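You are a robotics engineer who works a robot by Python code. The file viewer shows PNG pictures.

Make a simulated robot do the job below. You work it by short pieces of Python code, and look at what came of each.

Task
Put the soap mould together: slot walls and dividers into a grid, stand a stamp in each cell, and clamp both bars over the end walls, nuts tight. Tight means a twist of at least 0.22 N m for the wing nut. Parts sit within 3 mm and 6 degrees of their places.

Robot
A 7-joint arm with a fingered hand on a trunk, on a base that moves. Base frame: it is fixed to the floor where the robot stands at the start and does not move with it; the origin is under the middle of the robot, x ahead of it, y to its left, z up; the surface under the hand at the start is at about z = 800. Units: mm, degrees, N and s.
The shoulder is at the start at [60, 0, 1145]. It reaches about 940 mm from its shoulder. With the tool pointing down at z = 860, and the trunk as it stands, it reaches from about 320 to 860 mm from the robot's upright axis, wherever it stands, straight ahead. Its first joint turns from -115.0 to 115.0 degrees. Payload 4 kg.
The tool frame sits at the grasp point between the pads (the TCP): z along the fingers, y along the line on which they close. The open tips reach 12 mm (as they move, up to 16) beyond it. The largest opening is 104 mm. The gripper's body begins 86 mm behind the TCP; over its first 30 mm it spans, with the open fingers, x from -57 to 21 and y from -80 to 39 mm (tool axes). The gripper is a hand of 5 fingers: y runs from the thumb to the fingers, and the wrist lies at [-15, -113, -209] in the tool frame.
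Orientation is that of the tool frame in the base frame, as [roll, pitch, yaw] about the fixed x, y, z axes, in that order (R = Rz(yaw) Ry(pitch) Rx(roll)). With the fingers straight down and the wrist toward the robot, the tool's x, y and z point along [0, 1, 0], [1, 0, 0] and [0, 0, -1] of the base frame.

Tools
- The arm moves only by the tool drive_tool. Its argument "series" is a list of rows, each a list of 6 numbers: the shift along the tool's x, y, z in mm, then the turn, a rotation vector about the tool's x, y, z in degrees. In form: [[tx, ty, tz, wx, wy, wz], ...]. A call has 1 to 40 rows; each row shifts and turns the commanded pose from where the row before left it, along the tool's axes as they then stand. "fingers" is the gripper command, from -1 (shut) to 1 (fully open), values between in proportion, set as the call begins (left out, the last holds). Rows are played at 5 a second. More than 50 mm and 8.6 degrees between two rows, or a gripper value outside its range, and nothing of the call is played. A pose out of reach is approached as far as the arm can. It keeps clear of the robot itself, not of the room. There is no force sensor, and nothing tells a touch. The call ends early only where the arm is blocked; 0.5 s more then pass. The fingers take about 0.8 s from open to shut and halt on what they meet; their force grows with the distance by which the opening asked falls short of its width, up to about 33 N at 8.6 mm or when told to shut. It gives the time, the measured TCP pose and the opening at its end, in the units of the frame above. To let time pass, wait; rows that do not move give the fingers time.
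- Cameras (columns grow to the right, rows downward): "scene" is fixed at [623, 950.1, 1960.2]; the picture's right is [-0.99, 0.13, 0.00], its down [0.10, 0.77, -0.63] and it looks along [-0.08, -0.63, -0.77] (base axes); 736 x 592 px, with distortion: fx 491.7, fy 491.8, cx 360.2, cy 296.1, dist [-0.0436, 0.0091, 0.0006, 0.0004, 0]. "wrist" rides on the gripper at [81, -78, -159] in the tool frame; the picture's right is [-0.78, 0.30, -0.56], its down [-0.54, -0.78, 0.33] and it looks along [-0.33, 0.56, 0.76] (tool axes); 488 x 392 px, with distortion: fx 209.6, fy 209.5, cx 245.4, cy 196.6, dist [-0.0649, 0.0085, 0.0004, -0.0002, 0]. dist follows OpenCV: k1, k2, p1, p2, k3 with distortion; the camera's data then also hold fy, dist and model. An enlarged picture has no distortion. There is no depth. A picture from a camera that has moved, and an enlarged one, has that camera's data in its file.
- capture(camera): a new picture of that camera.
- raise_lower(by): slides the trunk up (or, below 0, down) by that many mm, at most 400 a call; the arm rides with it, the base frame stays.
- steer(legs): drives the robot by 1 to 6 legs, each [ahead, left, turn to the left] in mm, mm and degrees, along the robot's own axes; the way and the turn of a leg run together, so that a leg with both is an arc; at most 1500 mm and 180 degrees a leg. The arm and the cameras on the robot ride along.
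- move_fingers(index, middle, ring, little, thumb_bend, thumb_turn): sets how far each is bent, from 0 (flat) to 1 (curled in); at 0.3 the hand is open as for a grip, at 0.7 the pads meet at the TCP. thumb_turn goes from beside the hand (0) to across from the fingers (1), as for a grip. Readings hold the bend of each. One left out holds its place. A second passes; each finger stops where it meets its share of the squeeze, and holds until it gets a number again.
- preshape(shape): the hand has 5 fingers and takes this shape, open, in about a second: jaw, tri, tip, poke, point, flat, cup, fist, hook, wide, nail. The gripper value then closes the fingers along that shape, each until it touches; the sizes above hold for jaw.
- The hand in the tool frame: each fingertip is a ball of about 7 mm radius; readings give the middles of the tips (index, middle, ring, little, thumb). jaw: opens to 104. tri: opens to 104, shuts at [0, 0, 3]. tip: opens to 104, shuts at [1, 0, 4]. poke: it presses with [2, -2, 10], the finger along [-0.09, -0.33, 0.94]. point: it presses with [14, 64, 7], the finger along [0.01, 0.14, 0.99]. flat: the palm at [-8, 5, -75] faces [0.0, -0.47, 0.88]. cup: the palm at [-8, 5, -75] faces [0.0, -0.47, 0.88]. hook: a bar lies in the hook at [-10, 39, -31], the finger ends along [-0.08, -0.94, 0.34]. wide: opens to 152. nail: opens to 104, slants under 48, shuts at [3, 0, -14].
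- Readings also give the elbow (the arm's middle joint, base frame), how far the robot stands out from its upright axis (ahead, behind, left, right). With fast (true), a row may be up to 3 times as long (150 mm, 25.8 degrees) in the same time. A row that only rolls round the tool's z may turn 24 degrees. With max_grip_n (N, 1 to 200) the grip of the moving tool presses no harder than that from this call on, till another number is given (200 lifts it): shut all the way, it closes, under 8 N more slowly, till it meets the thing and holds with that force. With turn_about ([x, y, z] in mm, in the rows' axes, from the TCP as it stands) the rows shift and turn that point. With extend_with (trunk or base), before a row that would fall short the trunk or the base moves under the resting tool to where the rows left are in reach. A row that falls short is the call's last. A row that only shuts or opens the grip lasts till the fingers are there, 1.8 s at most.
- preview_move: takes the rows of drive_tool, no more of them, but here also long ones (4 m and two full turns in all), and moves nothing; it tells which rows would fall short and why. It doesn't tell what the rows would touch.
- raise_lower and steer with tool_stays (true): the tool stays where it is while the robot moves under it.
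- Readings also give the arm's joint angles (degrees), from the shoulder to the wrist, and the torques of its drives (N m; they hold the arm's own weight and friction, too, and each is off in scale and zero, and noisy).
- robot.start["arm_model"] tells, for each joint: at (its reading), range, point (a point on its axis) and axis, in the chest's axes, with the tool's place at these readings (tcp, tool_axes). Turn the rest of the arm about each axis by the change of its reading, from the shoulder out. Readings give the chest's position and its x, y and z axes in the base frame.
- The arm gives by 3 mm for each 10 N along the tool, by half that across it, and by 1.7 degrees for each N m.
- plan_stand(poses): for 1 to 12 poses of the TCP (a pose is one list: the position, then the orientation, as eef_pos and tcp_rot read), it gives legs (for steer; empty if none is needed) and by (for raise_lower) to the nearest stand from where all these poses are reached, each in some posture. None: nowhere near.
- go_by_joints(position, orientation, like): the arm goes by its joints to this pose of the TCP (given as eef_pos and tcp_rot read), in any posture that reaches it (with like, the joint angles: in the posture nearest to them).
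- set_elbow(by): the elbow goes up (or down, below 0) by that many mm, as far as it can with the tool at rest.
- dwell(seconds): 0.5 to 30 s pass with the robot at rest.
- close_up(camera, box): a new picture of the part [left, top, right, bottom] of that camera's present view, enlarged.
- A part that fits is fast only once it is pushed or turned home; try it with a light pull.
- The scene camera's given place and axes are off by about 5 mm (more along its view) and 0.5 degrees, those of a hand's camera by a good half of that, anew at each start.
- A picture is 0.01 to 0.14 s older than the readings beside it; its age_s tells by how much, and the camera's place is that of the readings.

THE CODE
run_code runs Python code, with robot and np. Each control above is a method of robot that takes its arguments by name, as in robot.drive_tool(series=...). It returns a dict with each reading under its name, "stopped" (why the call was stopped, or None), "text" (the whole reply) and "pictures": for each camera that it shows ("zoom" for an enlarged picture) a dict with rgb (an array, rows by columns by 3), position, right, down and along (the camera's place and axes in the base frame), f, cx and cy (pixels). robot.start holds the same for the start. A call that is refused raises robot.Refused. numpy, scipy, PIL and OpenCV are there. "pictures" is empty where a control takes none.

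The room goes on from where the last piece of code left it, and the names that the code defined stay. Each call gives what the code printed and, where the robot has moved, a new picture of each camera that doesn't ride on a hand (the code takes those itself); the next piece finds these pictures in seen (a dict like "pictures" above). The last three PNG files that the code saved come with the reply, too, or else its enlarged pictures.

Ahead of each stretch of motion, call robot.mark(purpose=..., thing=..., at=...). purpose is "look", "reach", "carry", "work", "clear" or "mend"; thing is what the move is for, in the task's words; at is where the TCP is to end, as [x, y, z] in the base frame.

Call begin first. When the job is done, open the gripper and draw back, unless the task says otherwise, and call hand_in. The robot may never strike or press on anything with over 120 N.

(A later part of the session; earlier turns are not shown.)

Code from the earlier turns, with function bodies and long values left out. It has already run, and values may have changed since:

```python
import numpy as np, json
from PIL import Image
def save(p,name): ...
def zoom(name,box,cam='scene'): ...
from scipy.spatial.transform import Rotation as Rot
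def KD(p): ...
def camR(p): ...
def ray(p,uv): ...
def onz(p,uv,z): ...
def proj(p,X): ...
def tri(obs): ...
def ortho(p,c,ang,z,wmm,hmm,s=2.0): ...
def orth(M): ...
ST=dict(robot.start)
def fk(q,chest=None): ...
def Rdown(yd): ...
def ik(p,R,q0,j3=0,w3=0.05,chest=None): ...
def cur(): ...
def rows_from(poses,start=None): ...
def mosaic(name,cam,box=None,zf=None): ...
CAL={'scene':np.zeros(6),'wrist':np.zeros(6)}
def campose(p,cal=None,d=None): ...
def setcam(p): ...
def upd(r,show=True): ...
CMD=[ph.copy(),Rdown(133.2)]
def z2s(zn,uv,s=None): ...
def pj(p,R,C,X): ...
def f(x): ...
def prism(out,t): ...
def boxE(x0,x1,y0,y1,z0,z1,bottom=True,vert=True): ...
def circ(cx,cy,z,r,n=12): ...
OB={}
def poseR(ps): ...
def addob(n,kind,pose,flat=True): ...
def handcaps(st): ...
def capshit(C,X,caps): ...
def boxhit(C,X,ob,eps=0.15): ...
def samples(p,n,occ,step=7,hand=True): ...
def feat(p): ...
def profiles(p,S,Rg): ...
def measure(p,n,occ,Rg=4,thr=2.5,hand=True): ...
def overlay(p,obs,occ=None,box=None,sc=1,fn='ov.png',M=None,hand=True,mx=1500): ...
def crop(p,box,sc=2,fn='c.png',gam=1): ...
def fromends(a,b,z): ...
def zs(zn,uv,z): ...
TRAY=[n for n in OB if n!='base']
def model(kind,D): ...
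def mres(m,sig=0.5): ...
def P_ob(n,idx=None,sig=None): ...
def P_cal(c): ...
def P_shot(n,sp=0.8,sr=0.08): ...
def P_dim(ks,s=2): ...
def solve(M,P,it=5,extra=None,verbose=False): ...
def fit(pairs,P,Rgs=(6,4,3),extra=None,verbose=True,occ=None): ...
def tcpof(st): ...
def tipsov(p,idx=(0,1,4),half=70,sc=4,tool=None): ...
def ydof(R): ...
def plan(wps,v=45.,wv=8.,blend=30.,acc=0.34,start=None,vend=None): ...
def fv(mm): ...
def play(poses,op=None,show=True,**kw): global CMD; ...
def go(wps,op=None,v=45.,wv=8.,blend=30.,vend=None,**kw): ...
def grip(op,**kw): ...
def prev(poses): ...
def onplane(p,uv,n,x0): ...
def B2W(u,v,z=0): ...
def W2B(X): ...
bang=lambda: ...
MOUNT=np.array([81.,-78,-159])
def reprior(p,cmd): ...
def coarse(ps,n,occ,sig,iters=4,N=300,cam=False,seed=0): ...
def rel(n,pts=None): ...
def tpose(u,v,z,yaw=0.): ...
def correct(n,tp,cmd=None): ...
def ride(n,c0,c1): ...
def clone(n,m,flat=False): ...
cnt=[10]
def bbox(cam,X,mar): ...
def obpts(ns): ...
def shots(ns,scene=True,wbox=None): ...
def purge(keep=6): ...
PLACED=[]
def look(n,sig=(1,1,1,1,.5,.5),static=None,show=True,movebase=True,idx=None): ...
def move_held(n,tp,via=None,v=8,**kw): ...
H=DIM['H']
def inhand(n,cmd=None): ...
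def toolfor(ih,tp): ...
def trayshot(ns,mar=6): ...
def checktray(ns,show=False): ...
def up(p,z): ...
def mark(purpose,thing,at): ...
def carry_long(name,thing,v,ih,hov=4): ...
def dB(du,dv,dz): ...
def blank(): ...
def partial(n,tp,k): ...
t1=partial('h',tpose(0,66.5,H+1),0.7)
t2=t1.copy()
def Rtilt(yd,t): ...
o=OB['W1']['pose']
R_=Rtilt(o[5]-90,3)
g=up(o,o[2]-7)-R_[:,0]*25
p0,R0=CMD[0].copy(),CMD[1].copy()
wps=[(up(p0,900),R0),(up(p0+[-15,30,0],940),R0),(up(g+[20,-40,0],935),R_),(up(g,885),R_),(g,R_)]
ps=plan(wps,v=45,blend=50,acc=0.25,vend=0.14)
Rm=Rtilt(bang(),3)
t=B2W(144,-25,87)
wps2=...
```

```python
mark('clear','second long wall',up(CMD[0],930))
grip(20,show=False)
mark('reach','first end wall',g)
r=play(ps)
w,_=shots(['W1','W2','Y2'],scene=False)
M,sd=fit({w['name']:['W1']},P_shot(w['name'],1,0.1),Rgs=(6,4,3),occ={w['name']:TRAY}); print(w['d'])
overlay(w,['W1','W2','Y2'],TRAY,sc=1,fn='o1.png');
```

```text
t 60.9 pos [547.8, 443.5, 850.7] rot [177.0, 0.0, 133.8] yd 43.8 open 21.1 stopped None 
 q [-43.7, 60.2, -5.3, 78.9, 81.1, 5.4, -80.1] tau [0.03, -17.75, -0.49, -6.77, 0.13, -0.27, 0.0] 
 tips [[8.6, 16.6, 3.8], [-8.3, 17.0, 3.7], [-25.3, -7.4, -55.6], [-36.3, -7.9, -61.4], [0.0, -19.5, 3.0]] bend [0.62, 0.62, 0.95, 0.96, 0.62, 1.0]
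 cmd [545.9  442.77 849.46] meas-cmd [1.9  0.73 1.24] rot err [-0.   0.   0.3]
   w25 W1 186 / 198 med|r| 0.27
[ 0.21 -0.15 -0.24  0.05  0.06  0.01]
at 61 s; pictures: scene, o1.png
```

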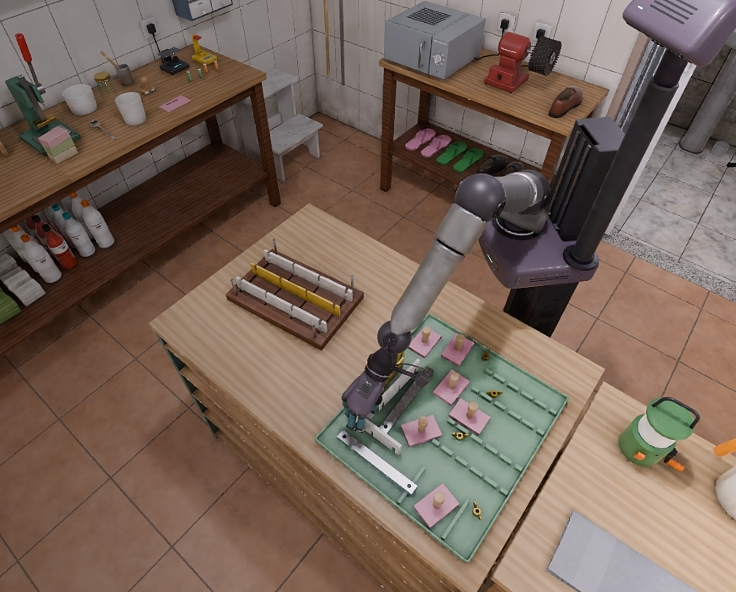

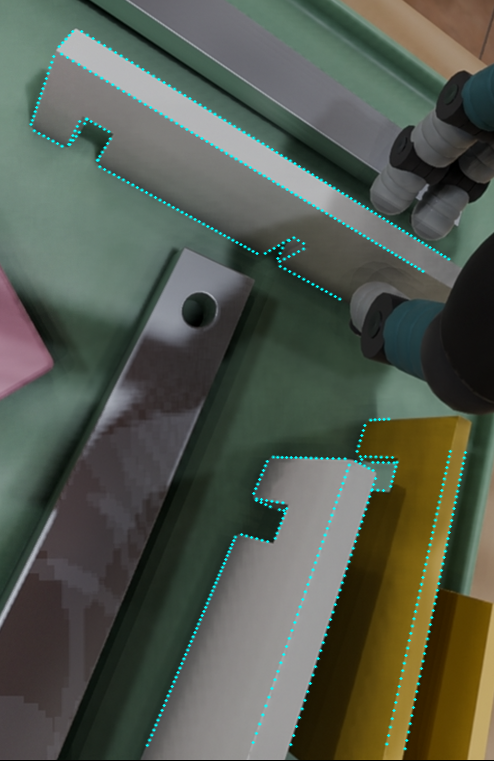

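```python
def checkmould(ns,idx=(0,1,3,5),show=True):
    s=trayshot(['base']+ns,8); b0=OB['base']['pose'].copy()
    fit({s['name']:['base']},P_ob('base',[0,1,5]),Rgs=(4,3),verbose=False,occ={s['name']:['base']+PLACED}); print('base moved',(OB['base']['pose']-b0)[[0,1,5]])
    M,sd=fit({s['name']:ns},sum([P_ob(n,idx,[2,2,2,1,1,1]) for n in ns],[]),Rgs=(4,3,3),verbose=False,occ={s['name']:['base']+PLACED})
    for m in M: o=OB[m['ob']]['pose']; print(m['ob'],len(m['ids']),'/',m['N'],'res %.2f'%np.median(np.abs(mres(m))),W2B(o[:3]),o[3:]-[0,0,bang()])
    if show: overlay(s,ns,['base']+PLACED,sc=1.5,fn='o3.png',mx=1300)
    return s
for n in PLACED: OB[n]['pose'][2:5]=[OB['base']['pose'][2]+42.15,0,0]
checkmould(PLACED,idx=(0,1,5),show=False)
def gripin(n):
    ih=inhand(n); grip(0); return ih
def carry_short(name,thing,u,ih,hov=6,mid=None):
    tp=tpose(u,0,H+42+hov,90); 
    if toolfor(ih,tp)[1][:,1]@dB(1,0,0)<0: tp[5]-=180
    t,Rt=toolfor(ih,tp); p0,R0=CMD[0].copy(),CMD[1].copy(); y0=ydof(R0); y1=ydof(Rt)
    mark('carry',thing,up(t,t[2]-hov-50))
    d=(t-p0)*[1,1,0]; d/=np.linalg.norm(d)
    wps=[(up(p0,915),R0),(up(p0+d*30,972),Rtilt(y0+(y1-y0)*.08,3)),(up(t-d*40,975),Rtilt(y0+(y1-y0)*.92,3)),(up(t,950),Rt),(t,Rt)]
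    ps=plan(wps,v=45,blend=50,acc=0.25,vend=0.14); prev(ps); r=play(ps)
    addob('h',OB[name]['kind'],tp,flat=False); TRAY.remove(name)
    return look('h',sig=(2,2,2,2,1.5,1.5))
ih=gripin('W1')
w,s=carry_short('W1','first end wall',144,ih)
```

```text
base moved [-0.01 -0.09 -0.  ]
mL3 224 / 229 res 0.22 [ -0.08 -66.37  42.15] [0.   0.   0.12]
mL2 223 / 236 res 0.30 [-0.51 -0.33 42.15] [ 0.    0.   -0.01]
mL1 233 / 234 res 0.19 [-0.48 66.81 42.15] [ 0.  0. -0.]
t 62.6 pos [546.4, 442.9, 849.9] rot [177.0, 0.0, 133.7] yd 43.7 open 1.0 stopped None 
 q [-43.4, 60.2, -4.9, 79.0, 81.2, 5.2, -80.4] tau [-0.37, -18.33, -0.53, -6.62, 0.08, -0.21, 0.03] 
 tips [[9.4, 6.8, 3.6], [-7.7, 7.4, 3.8], [-25.8, -7.4, -61.7], [-35.5, -8.5, -67.2], [0.2, -9.8, 2.2]] bend [0.7, 0.7, 0.99, 1.0, 0.68, 1.0]
 cmd [545.9  442.77 849.46] meas-cmd [0.5  0.13 0.44] rot err [-0.   0.   0.2]
every row is in reach
t 67.5 pos [795.7, -109.3, 921.2] rot [177.2, 0.3, 51.1] yd -38.9 open 0.8 stopped None 
 q [-19.7, 81.7, -67.6, 51.4, 57.8, 39.3, 17.3] tau [-0.32, -19.5, -4.35, -3.35, -0.05, -1.19, 0.04] 
 tips [[9.8, 6.3, 4.1], [-8.2, 7.1, 2.6], [-25.7, -3.8, -66.9], [-37.3, -6.3, -71.3], [1.0, -9.6, 2.1]] bend [0.7, 0.7, 1.0, 1.0, 0.68, 1.0]
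 cmd [ 795.54 -109.55  920.53] meas-cmd [0.16 0.25 0.67] rot err [-0.11  0.34  0.26]
shot w27 d [-0.43  0.02  0.33  0.08  0.09  0.07] base moved [0.06 0.07 0.01] [('w27', 'base', 519, 0.48), ('w27', 'h', 175, 0.23), ('s27', 'base', 922, 0.2), ('s27', 'h', 134, 0.22)]
h in base frame [143.48   1.35  96.2 ] angles [ 1.77  1.19 90.97] sd [0.1  0.16 0.18 0.12 0.11 0.07]
 bottom ends/mid [[143.37, -81.97, 48.57], [141.98, 0.31, 46.87], [140.58, 82.59, 45.17]]
at 68 s; pictures: scene, o1.png, o2.png
```

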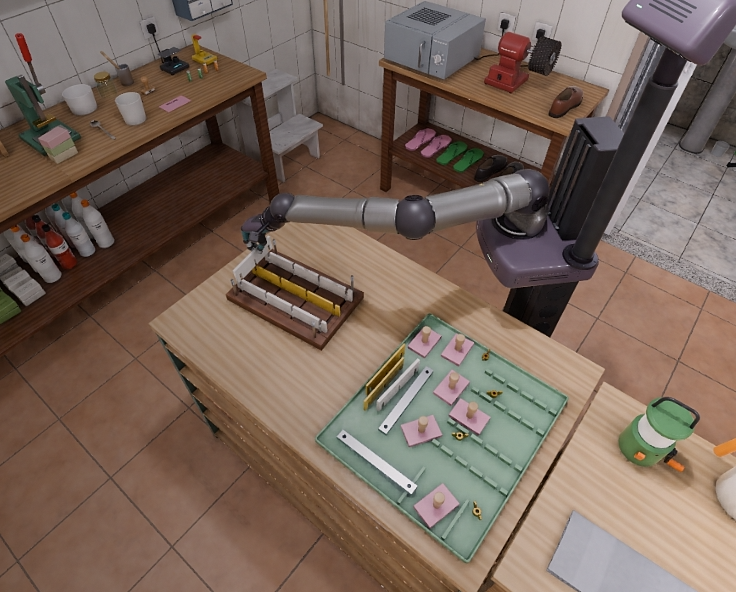

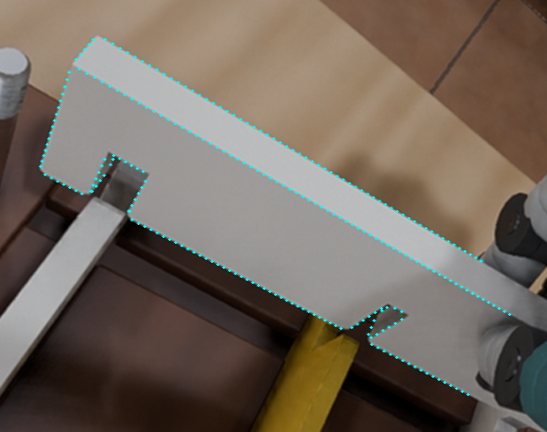

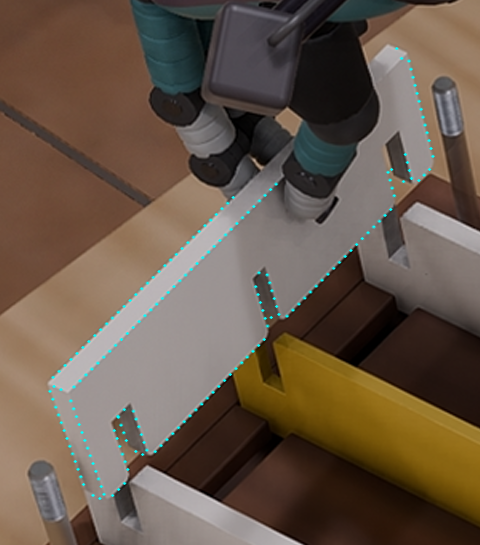

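```python
move_held('h',tpose(143.7,0,H+20,90),via=[tpose(143.7,0,H+43.5,90)],v=7,wv=2)
w,s=look('h')
```

```text
t 69.3 pos [795.9, -111.1, 894.0] rot [175.1, -1.1, 49.8] yd -40.3 open 0.8 stopped None 
 q [-21.0, 84.4, -67.6, 53.7, 60.6, 34.6, 18.2] tau [-0.04, -19.41, -4.57, -3.12, -0.06, -1.23, 0.05] 
 tips [[9.8, 6.3, 4.1], [-8.2, 7.1, 2.6], [-25.7, -3.8, -66.9], [-37.3, -6.3, -71.3], [1.0, -9.6, 2.1]] bend [0.7, 0.7, 1.0, 1.0, 0.68, 1.0]
 cmd [ 794.73 -110.48  893.15] meas-cmd [ 1.17 -0.62  0.85] rot err [-0.18 -0.04 -0.11]
shot w28 d [-0.51 -0.15 -0.08  0.12  0.05 -0.06] base moved [-0.06 -0.02 -0.  ] [('w28', 'base', 555, 1.07), ('w28', 'h', 164, 0.2), ('s28', 'base', 894, 0.19), ('s28', 'h', 112, 0.28)]
h in base frame [143.36   0.03  69.52] angles [-0.14 -0.31 89.7 ] sd [0.11 0.16 0.21 0.12 0.14 0.08]
 bottom ends/mid [[143.05, -82.01, 19.72], [143.48, 0.29, 20.16], [143.91, 82.6, 20.6]]
at 69 s; pictures: scene, o1.png, o2.png
```

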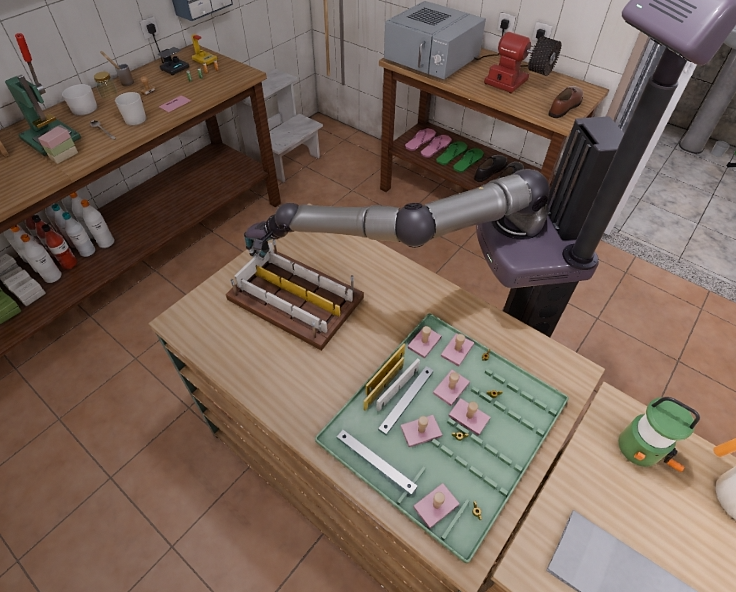

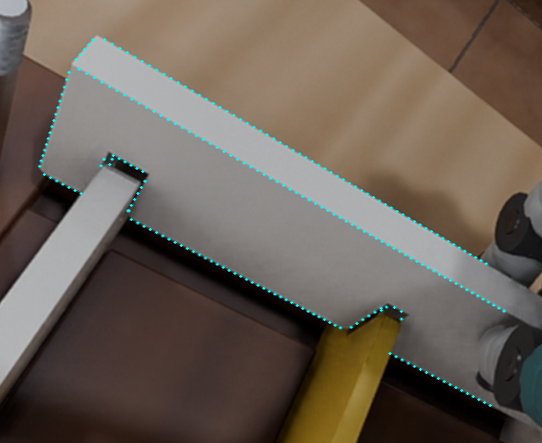

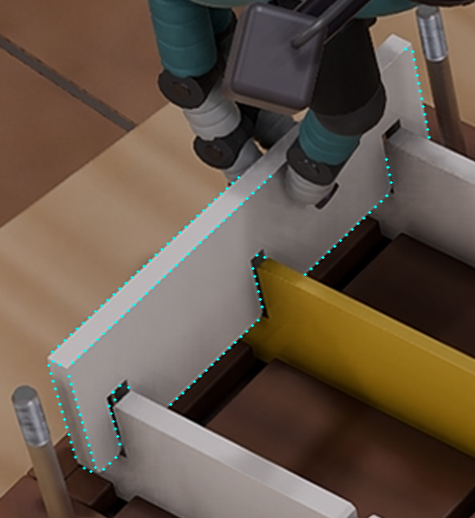

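```python
def seat_short(u,yaw=90,k=0.7,v=0.):
    t1=partial('h',tpose(u,v,H+18,yaw),k); t2=t1.copy(); t2[2]-=6
    move_held('h',t2,via=[t1],v=3.5)
    dz=cur()[0][2]-CMD[0][2]
    if dz>3: print('BLOCKED',dz); return False
    t3=t2.copy(); t3[2]=B2W(0,0,H-8.6)[2]
    move_held('h',t3,v=5); return True
ok=seat_short(143.8)
w,s=look('h',sig=(1,1,3,1,1,.5))
```

```text
t 70.8 pos [795.9, -109.6, 885.4] rot [175.1, -1.1, 50.3] yd -39.8 open 0.5 stopped None 
 q [-20.6, 84.9, -66.9, 53.2, 60.7, 33.9, 17.8] tau [0.09, -19.52, -4.46, -2.97, -0.05, -1.29, 0.04] 
 tips [[9.0, 6.0, 3.9], [-8.2, 7.1, 2.6], [-25.7, -3.8, -66.9], [-37.3, -6.3, -71.3], [1.0, -9.6, 2.1]] bend [0.7, 0.7, 1.0, 1.0, 0.68, 1.0]
 cmd [ 795.01 -110.76  885.1 ] meas-cmd [0.89 1.16 0.3 ] rot err [-0.08 -0.25  0.18]
t 72.5 pos [796.7, -112.6, 866.9] rot [175.1, -1.2, 50.2] yd -39.9 open 0.5 stopped None 
 q [-19.9, 86.7, -66.1, 52.2, 60.7, 32.4, 18.6] tau [-0.46, -17.54, -3.68, -3.58, 0.06, -1.01, 0.09] 
 tips [[9.0, 6.0, 3.9], [-7.9, 6.3, 2.6], [-25.7, -3.8, -66.9], [-37.3, -6.3, -71.3], [1.0, -9.6, 2.1]] bend [0.7, 0.7, 1.0, 1.0, 0.67, 1.0]
 cmd [ 795.01 -110.76  864.5 ] meas-cmd [ 1.69 -1.84  2.4 ] rot err [-0.   -0.32  0.08]
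shot w29 d [ 0.33 -0.9  -1.28  0.09  0.03  0.03] base moved [ 0.03  0.02 -0.02] [('w29', 'base', 552, 0.65), ('w29', 'h', 132, 0.32), ('s29', 'base', 857, 0.19), ('s29', 'h', 79, 0.21)]
h in base frame [144.45  -0.8   45.  ] angles [ 0.06 -1.99 90.06] sd [0.11 0.16 0.26 0.17 0.16 0.09]
 bottom ends/mid [[144.48, -81.35, -7.19], [144.4, 0.91, -4.33], [144.31, 83.17, -1.47]]
at 72 s; pictures: scene, o1.png, o2.png
```

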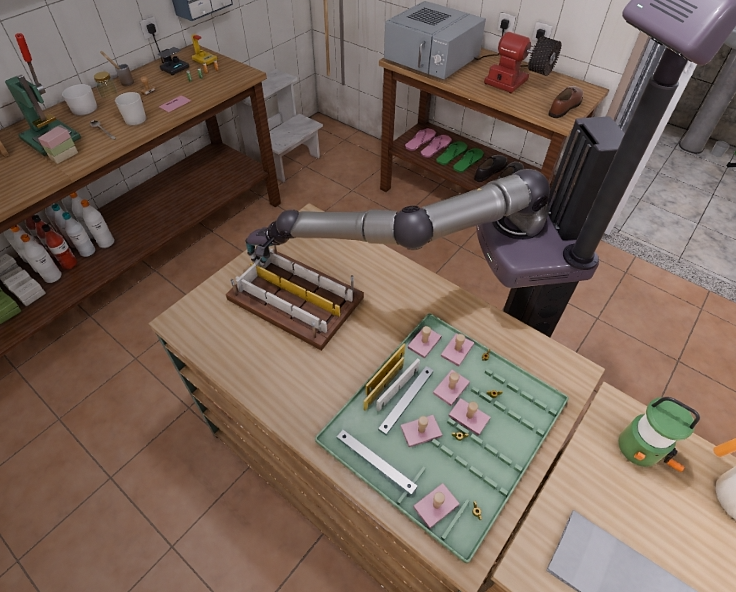

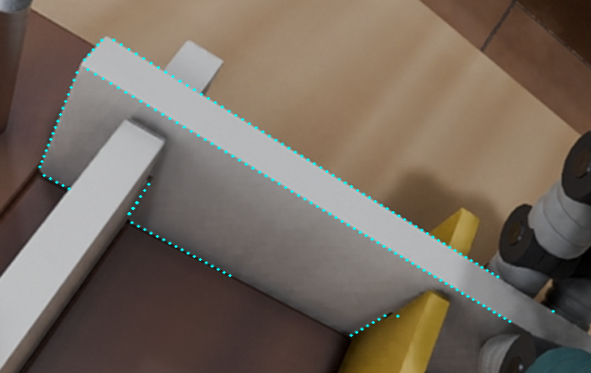

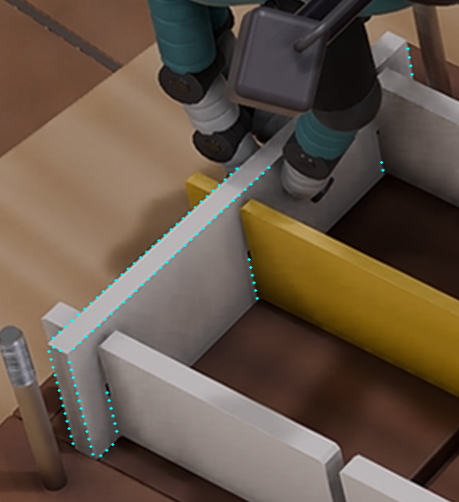

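```python
def rotB(axis,deg): return Rot.from_rotvec(poseR(OB['base']['pose'])[:,axis]*np.radians(deg)).as_matrix()
mark('mend','first end wall',CMD[0])
p0,R0=CMD[0].copy(),CMD[1].copy()
r=play([(p0+dB(-0.1,-0.4,1.0),rotB(0,-1.0)@R0),(p0+dB(-0.2,-0.5,0.6),rotB(0,-2.0)@R0),(p0+dB(-0.2,-0.3,-0.5),rotB(0,-2.5)@R0)])
OB['h']['pose'][:]=tpose(144.2,0,43,90); OB['h']['pose'][4]=-0.7
w,s=look('h',sig=(1,1,2,1,1,.5))
```

```text
t 73.5 pos [796.7, -112.5, 866.8] rot [175.4, 1.2, 50.4] yd -39.5 open 0.5 stopped None 
 q [-19.9, 87.8, -68.2, 50.2, 58.6, 34.9, 20.9] tau [-0.67, -16.78, -3.32, -3.04, 0.01, -0.47, 0.04] 
 tips [[9.0, 6.0, 3.9], [-7.6, 6.8, 3.3], [-25.7, -3.8, -66.9], [-37.3, -6.3, -71.3], [1.0, -9.6, 2.1]] bend [0.7, 0.7, 1.0, 1.0, 0.67, 1.0]
 cmd [ 794.67 -110.87  864.  ] meas-cmd [ 2.03 -1.63  2.8 ] rot err [ 0.29 -0.12  0.28]
shot w30 d [ 0.51 -1.3  -1.19  0.08 -0.02  0.07] base moved [-0.01  0.03  0.02] [('w30', 'base', 479, 0.58), ('w30', 'h', 133, 0.35), ('s30', 'base', 858, 0.2), ('s30', 'h', 79, 0.13)]
h in base frame [144.37  -0.8   45.  ] angles [ 0.06 -2.02 90.03] sd [0.12 0.16 0.26 0.17 0.15 0.09]
 bottom ends/mid [[144.36, -81.32, -7.24], [144.32, 0.94, -4.33], [144.28, 83.2, -1.43]]
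at 73 s; pictures: scene, o1.png, o2.png
```

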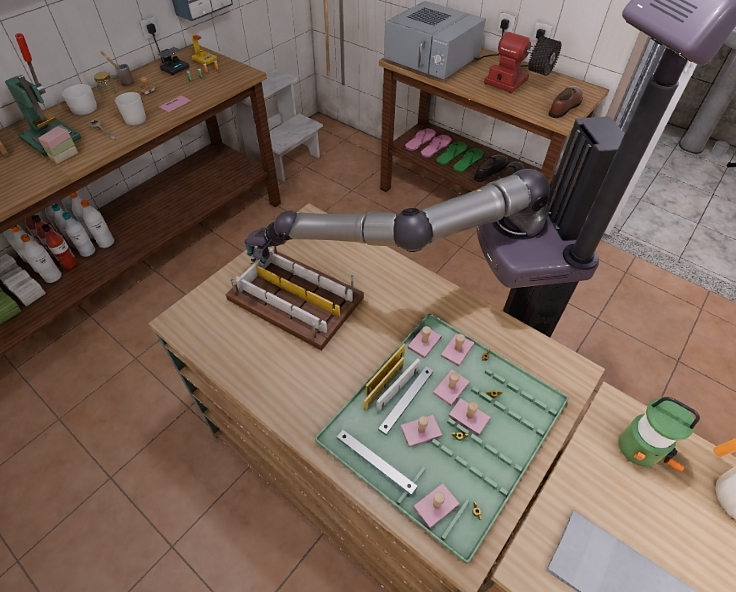

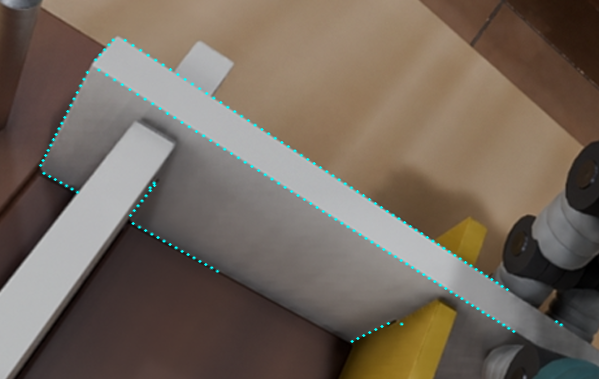

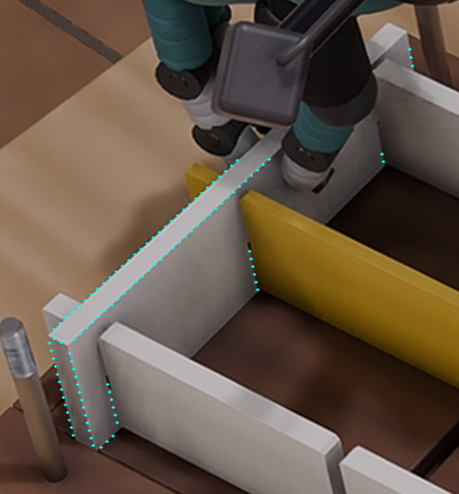

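```python
ns=PLACED; occ=['base','h']+PLACED
M,sd=fit({s['name']:ns,w['name']:ns},sum([P_ob(n,range(6),[2,2,2,1,1,1]) for n in ns],[]),Rgs=(4,3,3),verbose=False,occ={s['name']:occ,w['name']:occ})
for n in ns: o=OB[n]['pose']; print(n,W2B(o[:3]),o[3:]-[0,0,bang()],rel(n)[:3].round(2).tolist())
u=proj(s,B2W(144,75,15))[0]; crop(s,[u[0]-70,u[1]-80,u[0]+70,u[1]+60],6,'o1.png',0.7)
cnt[0]+=1; ww=mosaic('w%d'%cnt[0],'wrist',bbox('wrist',np.array([B2W(144,90,0),B2W(144,90,50),B2W(130,-10,0),B2W(160,-10,50)]),4),6); crop(ww,[0,0,ww['rgb'].shape[1],ww['rgb'].shape[0]],1.2,'o2.png',0.7);
```

```text
mL3 [  0.13 -66.38  42.21] [-0.08 -0.17  0.21] [[-161.37, -67.03, -7.64], [0.28, -66.45, -7.15], [161.93, -65.87, -6.67]]
mL2 [ 0.21 -0.05 41.93] [0.12 0.12 0.1 ] [[-161.55, -0.24, -7.09], [0.1, 0.05, -7.43], [161.75, 0.34, -7.78]]
mL1 [-0.07 66.95 42.33] [ 0.09  0.1  -0.04] [[-161.8, 67.14, -6.76], [-0.15, 67.03, -7.03], [161.5, 66.92, -7.31]]
at 73 s; pictures: o1.png, o2.png
```

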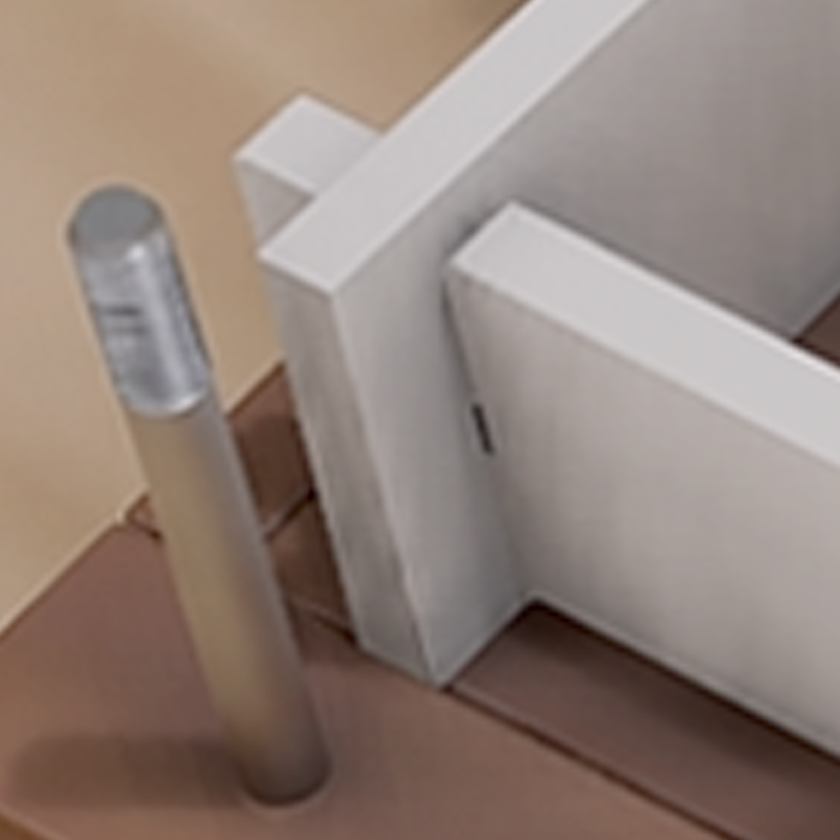

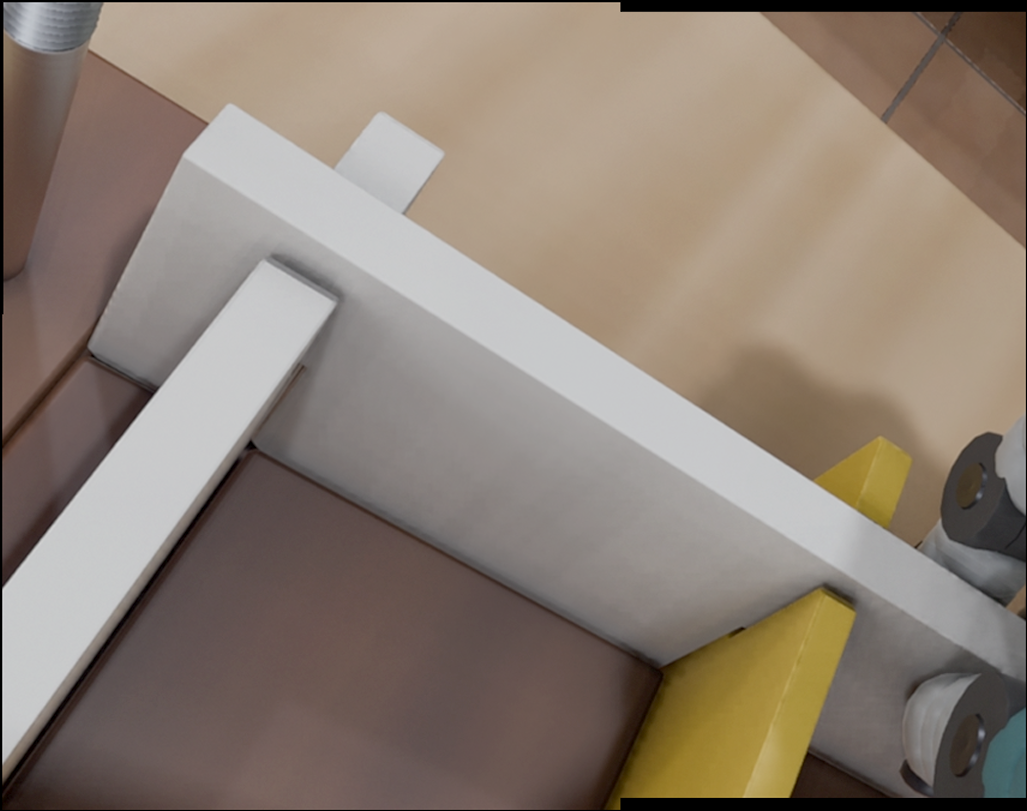

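```python
for n in PLACED: OB[n]['pose'][2:5]=[OB['base']['pose'][2]+42.15,0,0]
p0,R0=CMD[0].copy(),CMD[1].copy()
r=go([(p0+dB(0.1,0,9.5),rotB(0,0.8)@R0)],v=4)
OB['h']['pose'][:]=tpose(144,0,H+1.5,90)
w,s=look('h',sig=(1,1,2,1,1,.5))
```

```text
t 75.1 pos [795.2, -110.6, 872.6] rot [175.4, 0.8, 50.5] yd -39.4 open 0.4 stopped None 
 q [-20.3, 86.6, -67.5, 51.5, 58.8, 34.6, 19.8] tau [0.77, -20.1, -4.62, -1.84, -0.19, -0.91, -0.02] 
 tips [[9.0, 6.0, 3.9], [-7.6, 6.8, 3.3], [-25.7, -3.8, -66.9], [-37.3, -6.3, -71.3], [1.0, -9.6, 2.1]] bend [0.7, 0.7, 1.0, 1.0, 0.68, 1.0]
 cmd [ 794.74 -110.93  873.5 ] meas-cmd [ 0.46  0.33 -0.9 ] rot err [-0.03  0.12  0.38]
shot w32 d [-0.1  -0.27  0.43 -0.05  0.16  0.07] base moved [ 0.04 -0.06 -0.  ] [('w32', 'base', 417, 0.86), ('w32', 'h', 147, 0.15), ('s32', 'base', 861, 0.2), ('s32', 'h', 88, 0.13)]
h in base frame [143.9    0.26  48.97] angles [ 0.06  1.38 89.6 ] sd [0.12 0.16 0.24 0.13 0.17 0.1 ]
 bottom ends/mid [[143.25, -83.21, 1.61], [143.84, -0.93, -0.37], [144.42, 81.36, -2.36]]
at 75 s; pictures: scene, o1.png, o2.png
```

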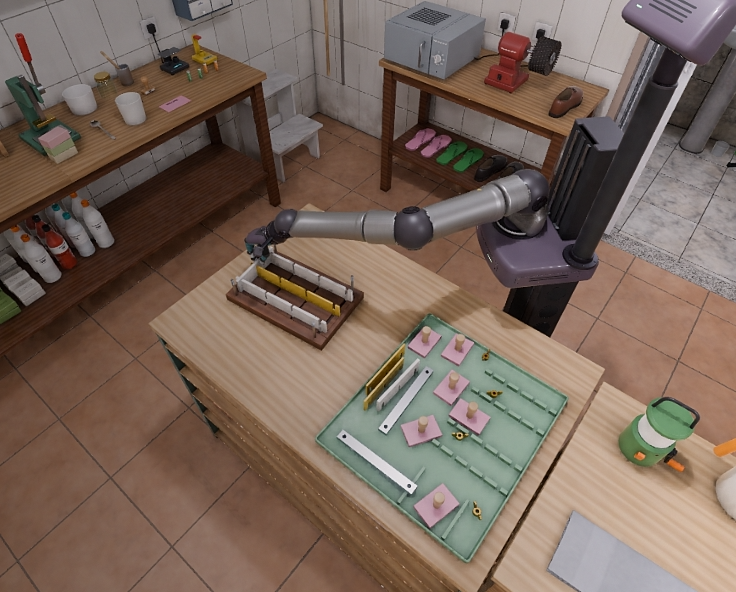

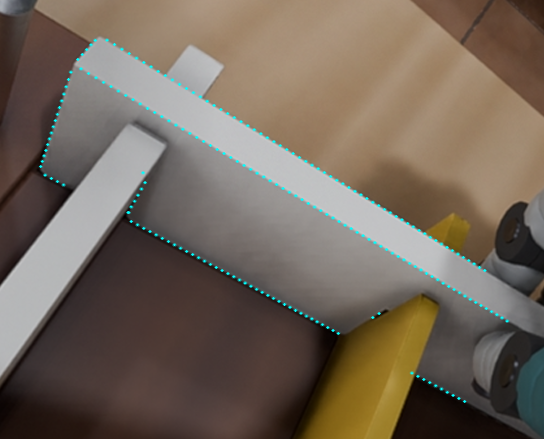

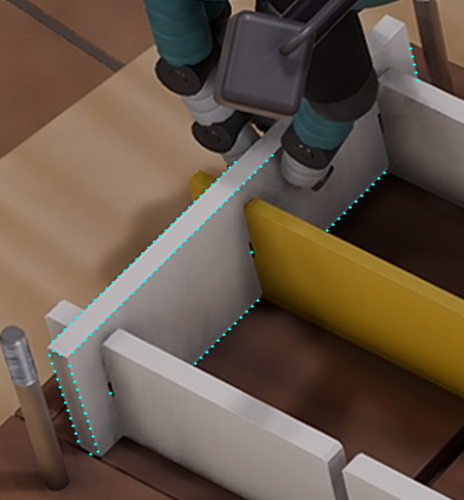

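```python
t1=tpose(143.9,0.1,H-1.2,89.85); t1[4]=0.35; t2=t1.copy(); t2[2]-=7.6
move_held('h',t2,via=[t1],v=2.5,wv=0.6)
w,s=look('h',sig=(1,1,2,1,1,.5))
```

```text
t 77.0 pos [795.6, -111.8, 865.5] rot [175.1, -0.3, 50.6] yd -39.4 open 0.6 stopped None 
 q [-20.1, 86.8, -66.2, 52.0, 59.6, 32.7, 19.1] tau [-0.02, -18.47, -3.89, -1.53, -0.15, -0.69, -0.03] 
 tips [[7.6, 5.2, 4.4], [-7.6, 6.8, 3.3], [-25.7, -3.8, -66.9], [-37.3, -6.3, -71.3], [1.0, -9.6, 2.1]] bend [0.7, 0.7, 1.0, 1.0, 0.68, 1.0]
 cmd [ 794.81 -111.05  864.6 ] meas-cmd [ 0.79 -0.75  0.9 ] rot err [-0.13 -0.1   0.22]
shot w33 d [ 0.05 -0.36 -0.35  0.03  0.07  0.04] base moved [-0.03  0.02 -0.01] [('w33', 'base', 535, 0.73), ('w33', 'h', 110, 0.24), ('s33', 'base', 858, 0.19), ('s33', 'h', 68, 0.09)]
h in base frame [144.03  -0.38  42.01] angles [ 0.29  0.03 89.75] sd [0.17 0.19 0.36 0.54 0.21 0.13]
 bottom ends/mid [[143.42, -82.71, -7.3], [143.78, -0.4, -7.35], [144.15, 81.9, -7.4]]
at 77 s; pictures: scene, o1.png, o2.png
```

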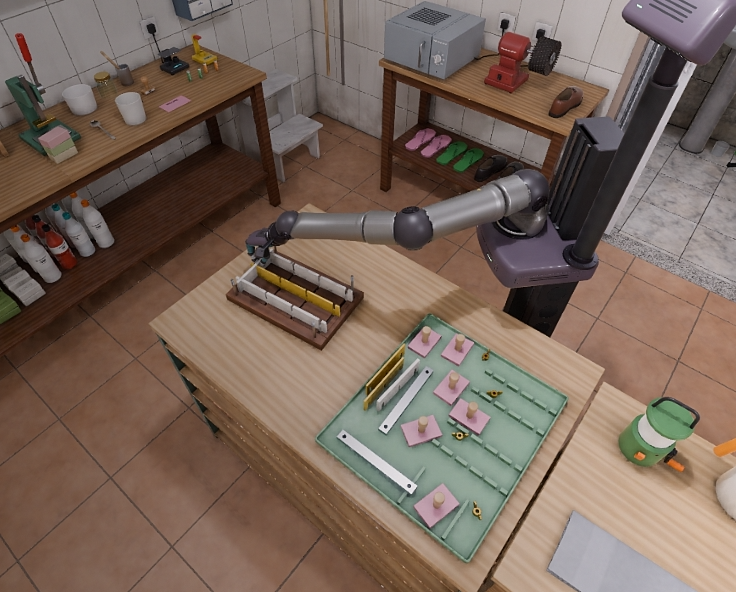

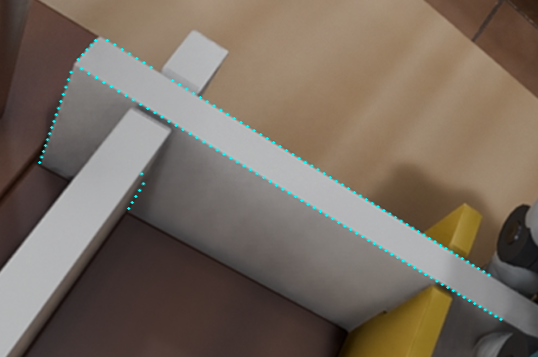

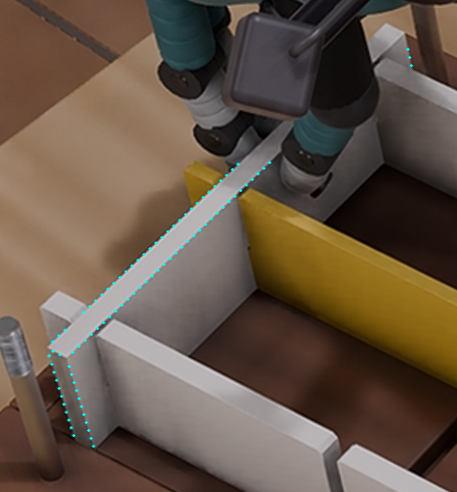

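```python
clone('h','mW1'); PLACED.append('mW1'); OB['mW1']['pose'][3:5]=0
checktray(['W2','Y2','Y1'])
mark('clear','first end wall',up(CMD[0],930))
grip(14.5,show=False)
o=OB['W2']['pose']; R_=Rtilt(o[5]-90,6.5); Rf=Rdown(o[5]-90); g=up(o,o[2]-5)-Rf[:,0]*25-Rf[:,1]*1.0
p0,R0=CMD[0].copy(),CMD[1].copy()
wps=[(up(p0,900),R0),(up(p0+[-25,30,0],945),R0),(up(g+[30,-35,0],940),R_),(up(g,895),R_),(up(g,o[2]+13),R_)]
ps=plan(wps,v=45,blend=50,acc=0.25,vend=0.18); prev(ps)
mark('reach','second end wall',g)
r=play(ps)
def handfix(ns,show=True,occ=None):
    """fit the hand camera on known parts; gives where the TCP really is against the command"""
    w,_=shots(ns,scene=False); occ=TRAY if occ is None else occ
    M,sd=fit({w['name']:ns},P_shot(w['name'],1.5,0.1),Rgs=(6,4,3),occ={w['name']:occ})
    Rt=cur()[1]; wc=np.array(w['position'])-w['R0'].T@CAL['wrist'][:3]; tcp=wc-Rt@MOUNT
    print('tcp by picture - cmd',tcp-CMD[0],'in tool',CMD[1].T@(tcp-CMD[0]))
    if show: overlay(w,ns,occ,sc=1.2,fn='o1.png',mx=1200)
    return w,tcp-CMD[0]
w,e=handfix(['W2','Y2','Y1'])
```

```text
W2 182 / 190 res 0.28 [445.38 345.59 856.55   0.     0.    40.98] moved [ 0.01 -0.01 -0.01]
Y2 186 / 188 res 0.14 [481.83 337.95 856.46   0.     0.    43.78] moved [-0.02 -0.02 -0.01]
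Y1 182 / 185 res 0.18 [470.32 295.62 856.62   0.     0.    43.58] moved [-0.01 -0.02 -0.02]
every row is in reach
t 83.0 pos [424.3, 331.4, 869.1] rot [173.3, 0.0, 41.3] yd -48.7 open 16.5 stopped None 
 q [-101.9, 93.3, -80.2, 88.0, 50.3, 63.7, 76.1] tau [0.15, -14.54, -5.46, 0.52, -0.52, -0.38, 0.01] 
 tips [[8.0, 14.3, 4.2], [-8.8, 13.5, 4.3], [-25.0, -7.4, -55.2], [-36.5, -8.1, -60.4], [0.5, -14.9, 3.4]] bend [0.64, 0.65, 0.95, 0.96, 0.63, 1.0]
 cmd [425.85 329.96 869.55] meas-cmd [-1.55  1.44 -0.45] rot err [-0.15 -0.13  0.32]
   w35 W2 171 / 178 med|r| 0.19
   w35 Y2 146 / 146 med|r| 0.43
   w35 Y1 74 / 80 med|r| 0.43
tcp by picture - cmd [-1.1   0.87 -0.21] in tool [-0.26 -1.39  0.06]
at 83 s; pictures: scene, o1.png
```

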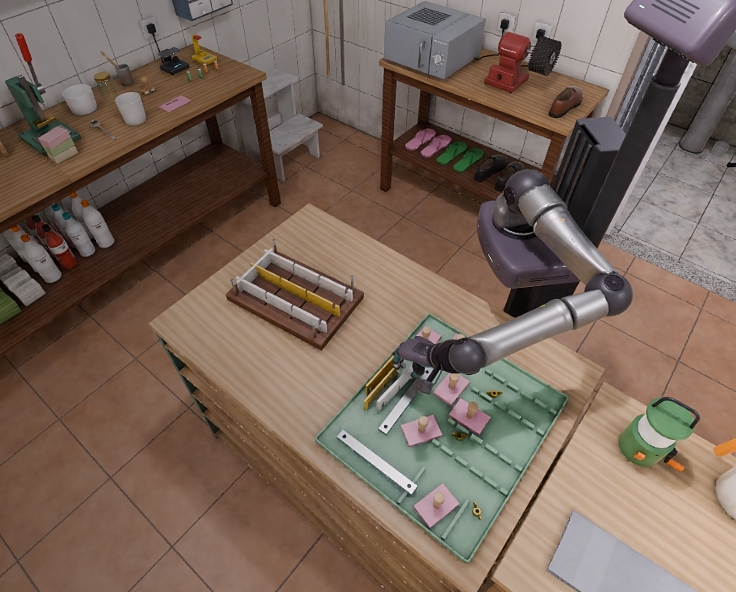

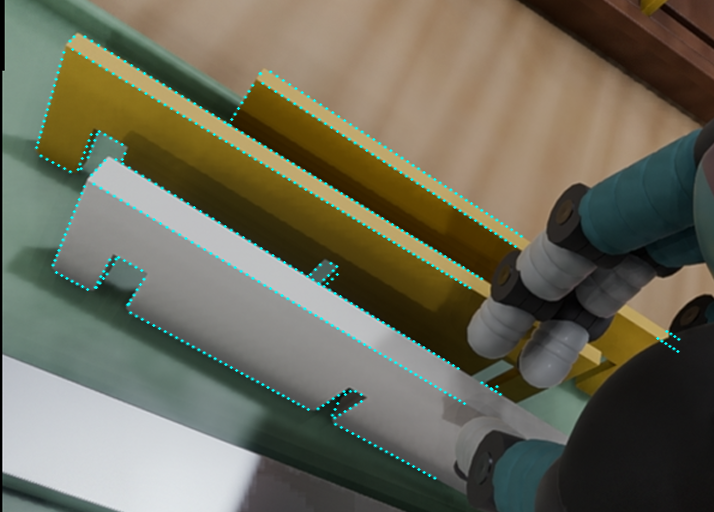

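```python
g2=g+Rf[:,1]*0.9
r=go([(up(g2,o[2]+8),R_),(g2,R_)],v=7,blend=3)
w,e=handfix(['W2','Y2','Y1'])
```

```text
t 84.6 pos [426.5, 329.2, 855.2] rot [173.1, -0.1, 41.5] yd -48.5 open 16.2 stopped None 
 q [-101.5, 94.7, -78.9, 87.4, 50.7, 62.5, 77.2] tau [-0.43, -12.96, -4.02, 0.26, -0.1, 0.26, 0.04] 
 tips [[8.0, 14.3, 4.2], [-8.8, 13.5, 4.3], [-25.0, -7.4, -55.2], [-36.5, -8.1, -60.4], [0.5, -14.9, 3.4]] bend [0.64, 0.65, 0.95, 0.96, 0.63, 1.0]
 cmd [426.44 329.28 851.55] meas-cmd [ 0.06 -0.08  3.65] rot err [-0.23 -0.34  0.52]
   w36 W2 185 / 191 med|r| 0.23
   w36 Y2 152 / 152 med|r| 0.44
   w36 Y1 77 / 83 med|r| 0.26
tcp by picture - cmd [-0.02  0.5   2.29] in tool [ 0.31 -0.13 -2.32]
at 85 s; pictures: scene, o1.png
```

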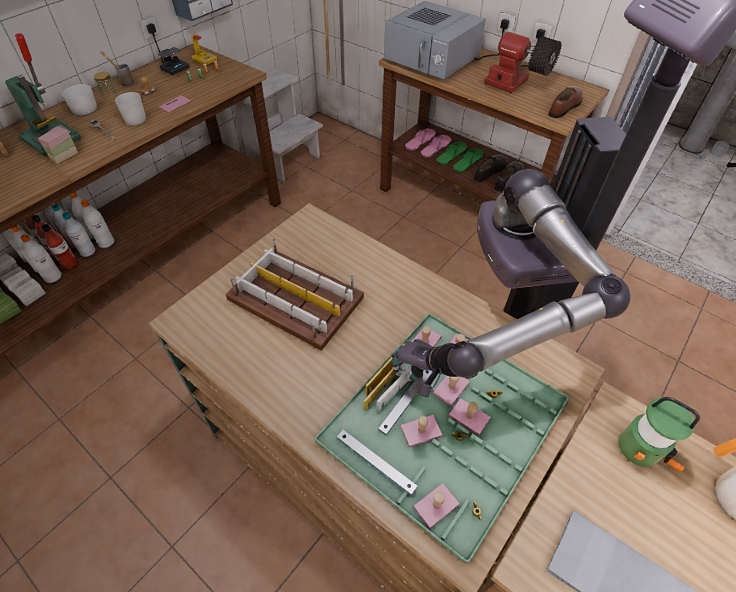

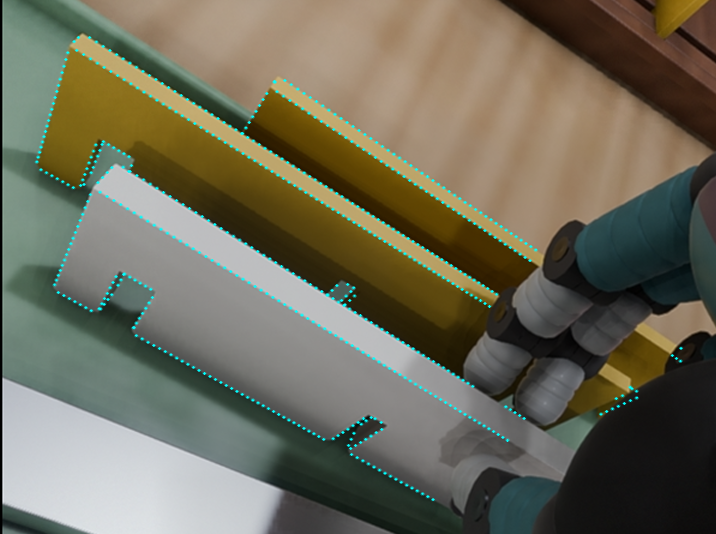

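```python
cnt[0]+=1; ww=mosaic('w%d'%cnt[0],'wrist',[205,150,320,250],6); crop(ww,[0,0,ww['rgb'].shape[1],ww['rgb'].shape[0]],1.5,'o1.png',0.7)
s=trayshot(['W2','Y2','Y1'],12); crop(s,[0,0,s['rgb'].shape[1],s['rgb'].shape[0]],1.8,'o2.png',0.8)
for n in('W2','Y2','Y1'):
    clone(n,'tmp'); occ=[m for m in TRAY if m!=n]
    fit({w['name']:['tmp'],s['name']:['tmp']},P_ob('tmp',range(6),[2,2,2,2,1,1]),Rgs=(4,3),verbose=False,occ={w['name']:occ,s['name']:occ}); print(n,OB['tmp']['pose']-OB[n]['pose'])
```

```text
W2 [ 0.02  0.1   0.12 -0.    0.12 -0.03]
Y2 [-0.1   0.06  0.23 -0.07  0.05 -0.06]
Y1 [-0.02 -0.04 -0.01  0.08  0.22 -0.1 ]
at 85 s; pictures: o1.png, o2.png
```

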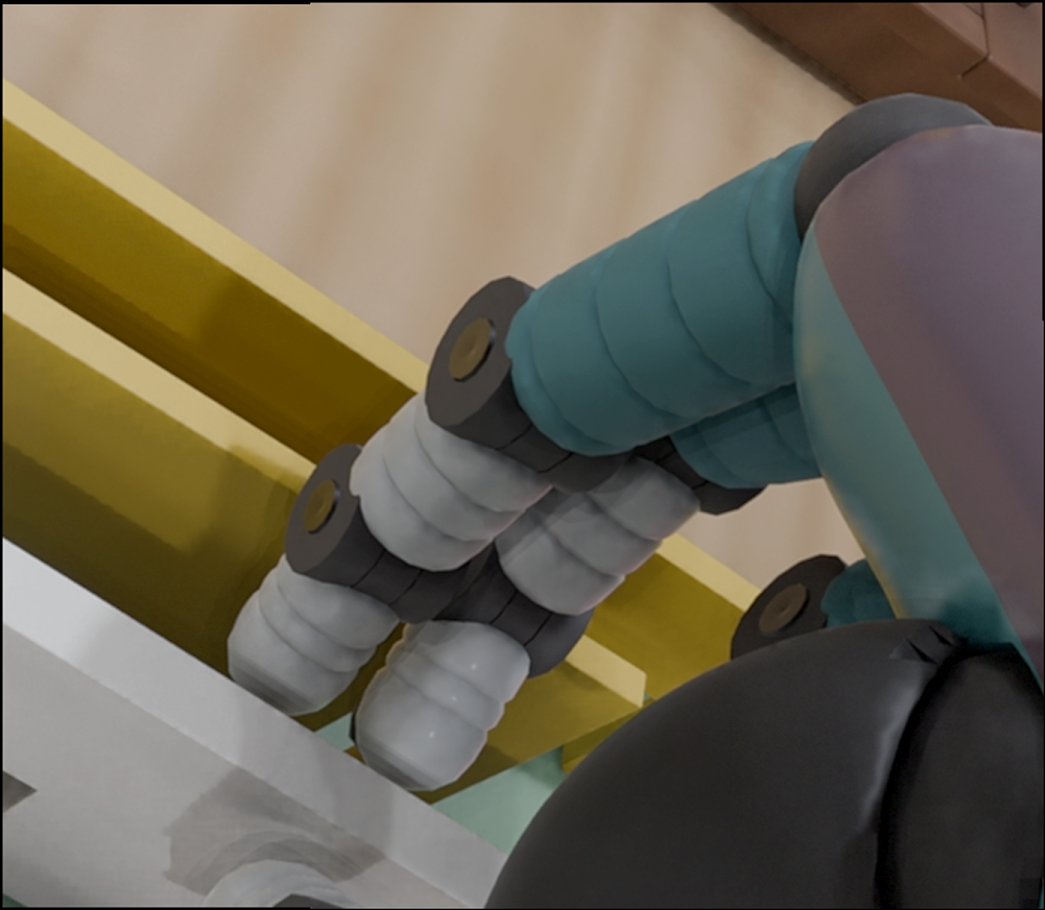

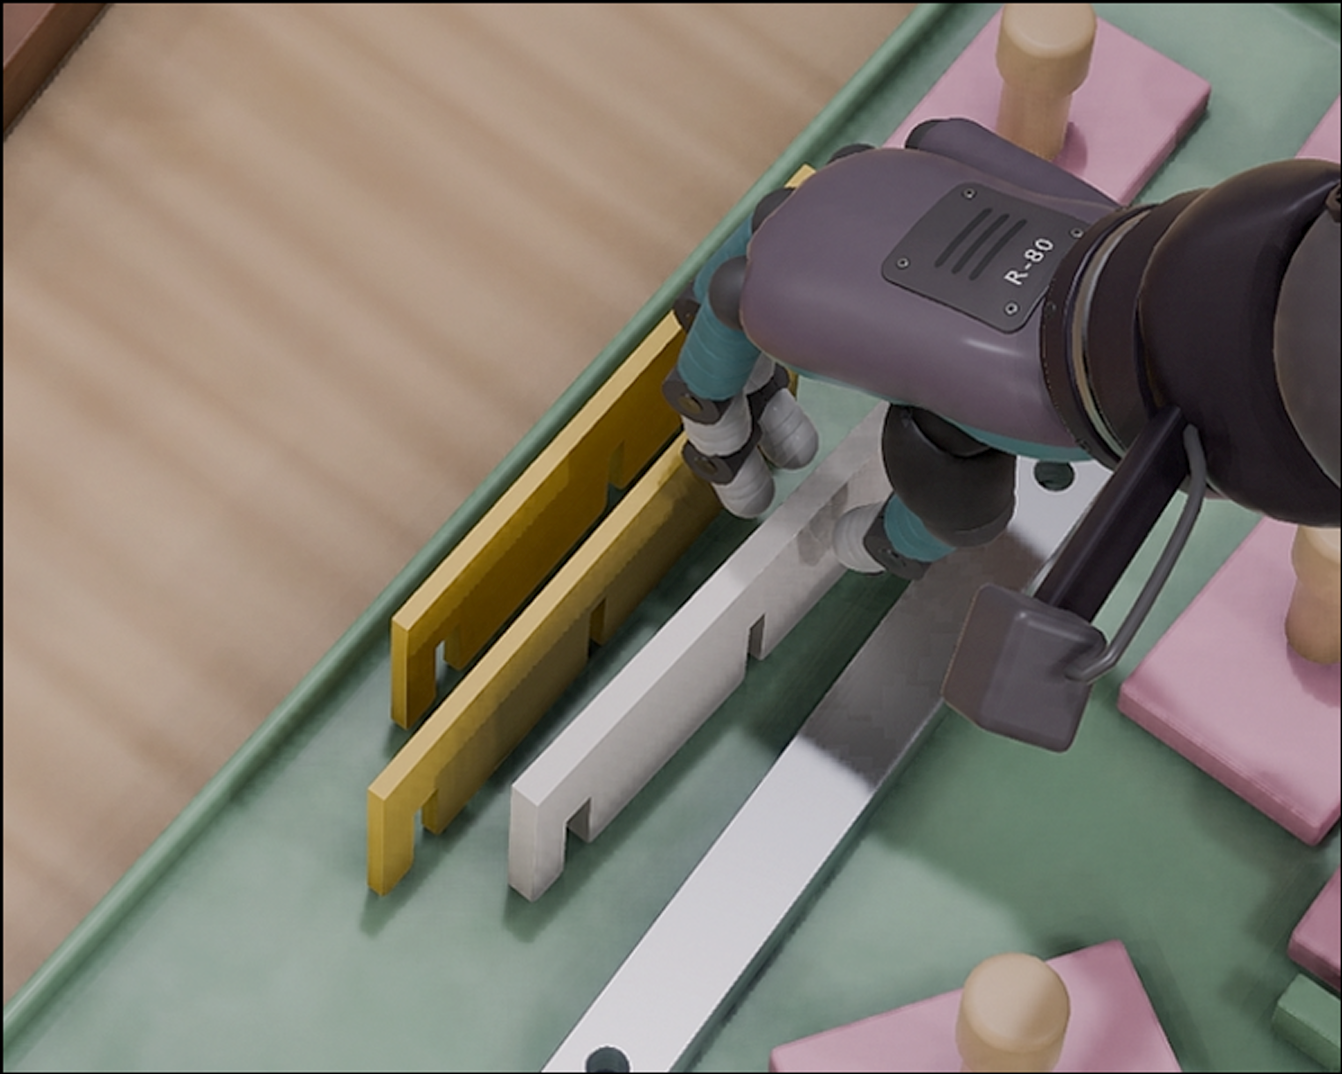

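```python
ww['pos0']=w['pos0'].copy(); ww['d']=w['d'].copy(); setcam(ww)
def inob(n,X): o=OB[n]['pose']; return (np.array(X)-o[:3])@poseR(o)
tcp=CMD[0]+e; Rt=cur()[1]
for nm,a,b in [('idx tip',(284,662),(745,490)),('mid tip',(420,730),(790,442)),('idx DIP hub',(320,505),(706,465)),('idx PIP hub',(472,348),(688,402))]:
    X,er=tri([(ww,np.array(a)/1.5),(s,np.array(b)/1.8)]); print(nm,'W2 frame',inob('W2',X),'Y2 frame',inob('Y2',X),'tool',Rt.T@(X-tcp),np.array(er))
for i in(0,1,4): print(inob('W2',tcp+Rt@np.array(ST['fingertips'][i])))
Image.fromarray(np.vstack([tipsov(ww,(0,1),half=80,sc=3,tool=(tcp,Rt)),tipsov(s,(0,1),half=40,sc=6,tool=(tcp,Rt))])).save('o1.png')
```

```text
idx tip W2 frame [-17.99 -15.48  -8.81] Y2 frame [-39.75  16.16  -8.73] tool [ 6.55 15.19  8.  ] [0.08 0.08]
mid tip W2 frame [-33.39 -14.09  -3.94] Y2 frame [-55.07  18.31  -3.85] tool [-8.84 14.25  2.94] [0.37 0.37]
idx DIP hub W2 frame [ -7.32 -20.24  10.67] Y2 frame [-29.33  10.89  10.75] tool [ 17.21  22.34 -10.74] [0.06 0.06]
idx PIP hub W2 frame [ -5.71 -25.88  35.  ] Y2 frame [-28.     5.18  35.08] tool [ 18.8   30.87 -34.21] [0.03 0.03]
[-16.55 -14.14  -5.15]
[-33.36 -13.51  -5.37]
[-24.31  14.88  -7.87]
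at 85 s; pictures: o1.png
```

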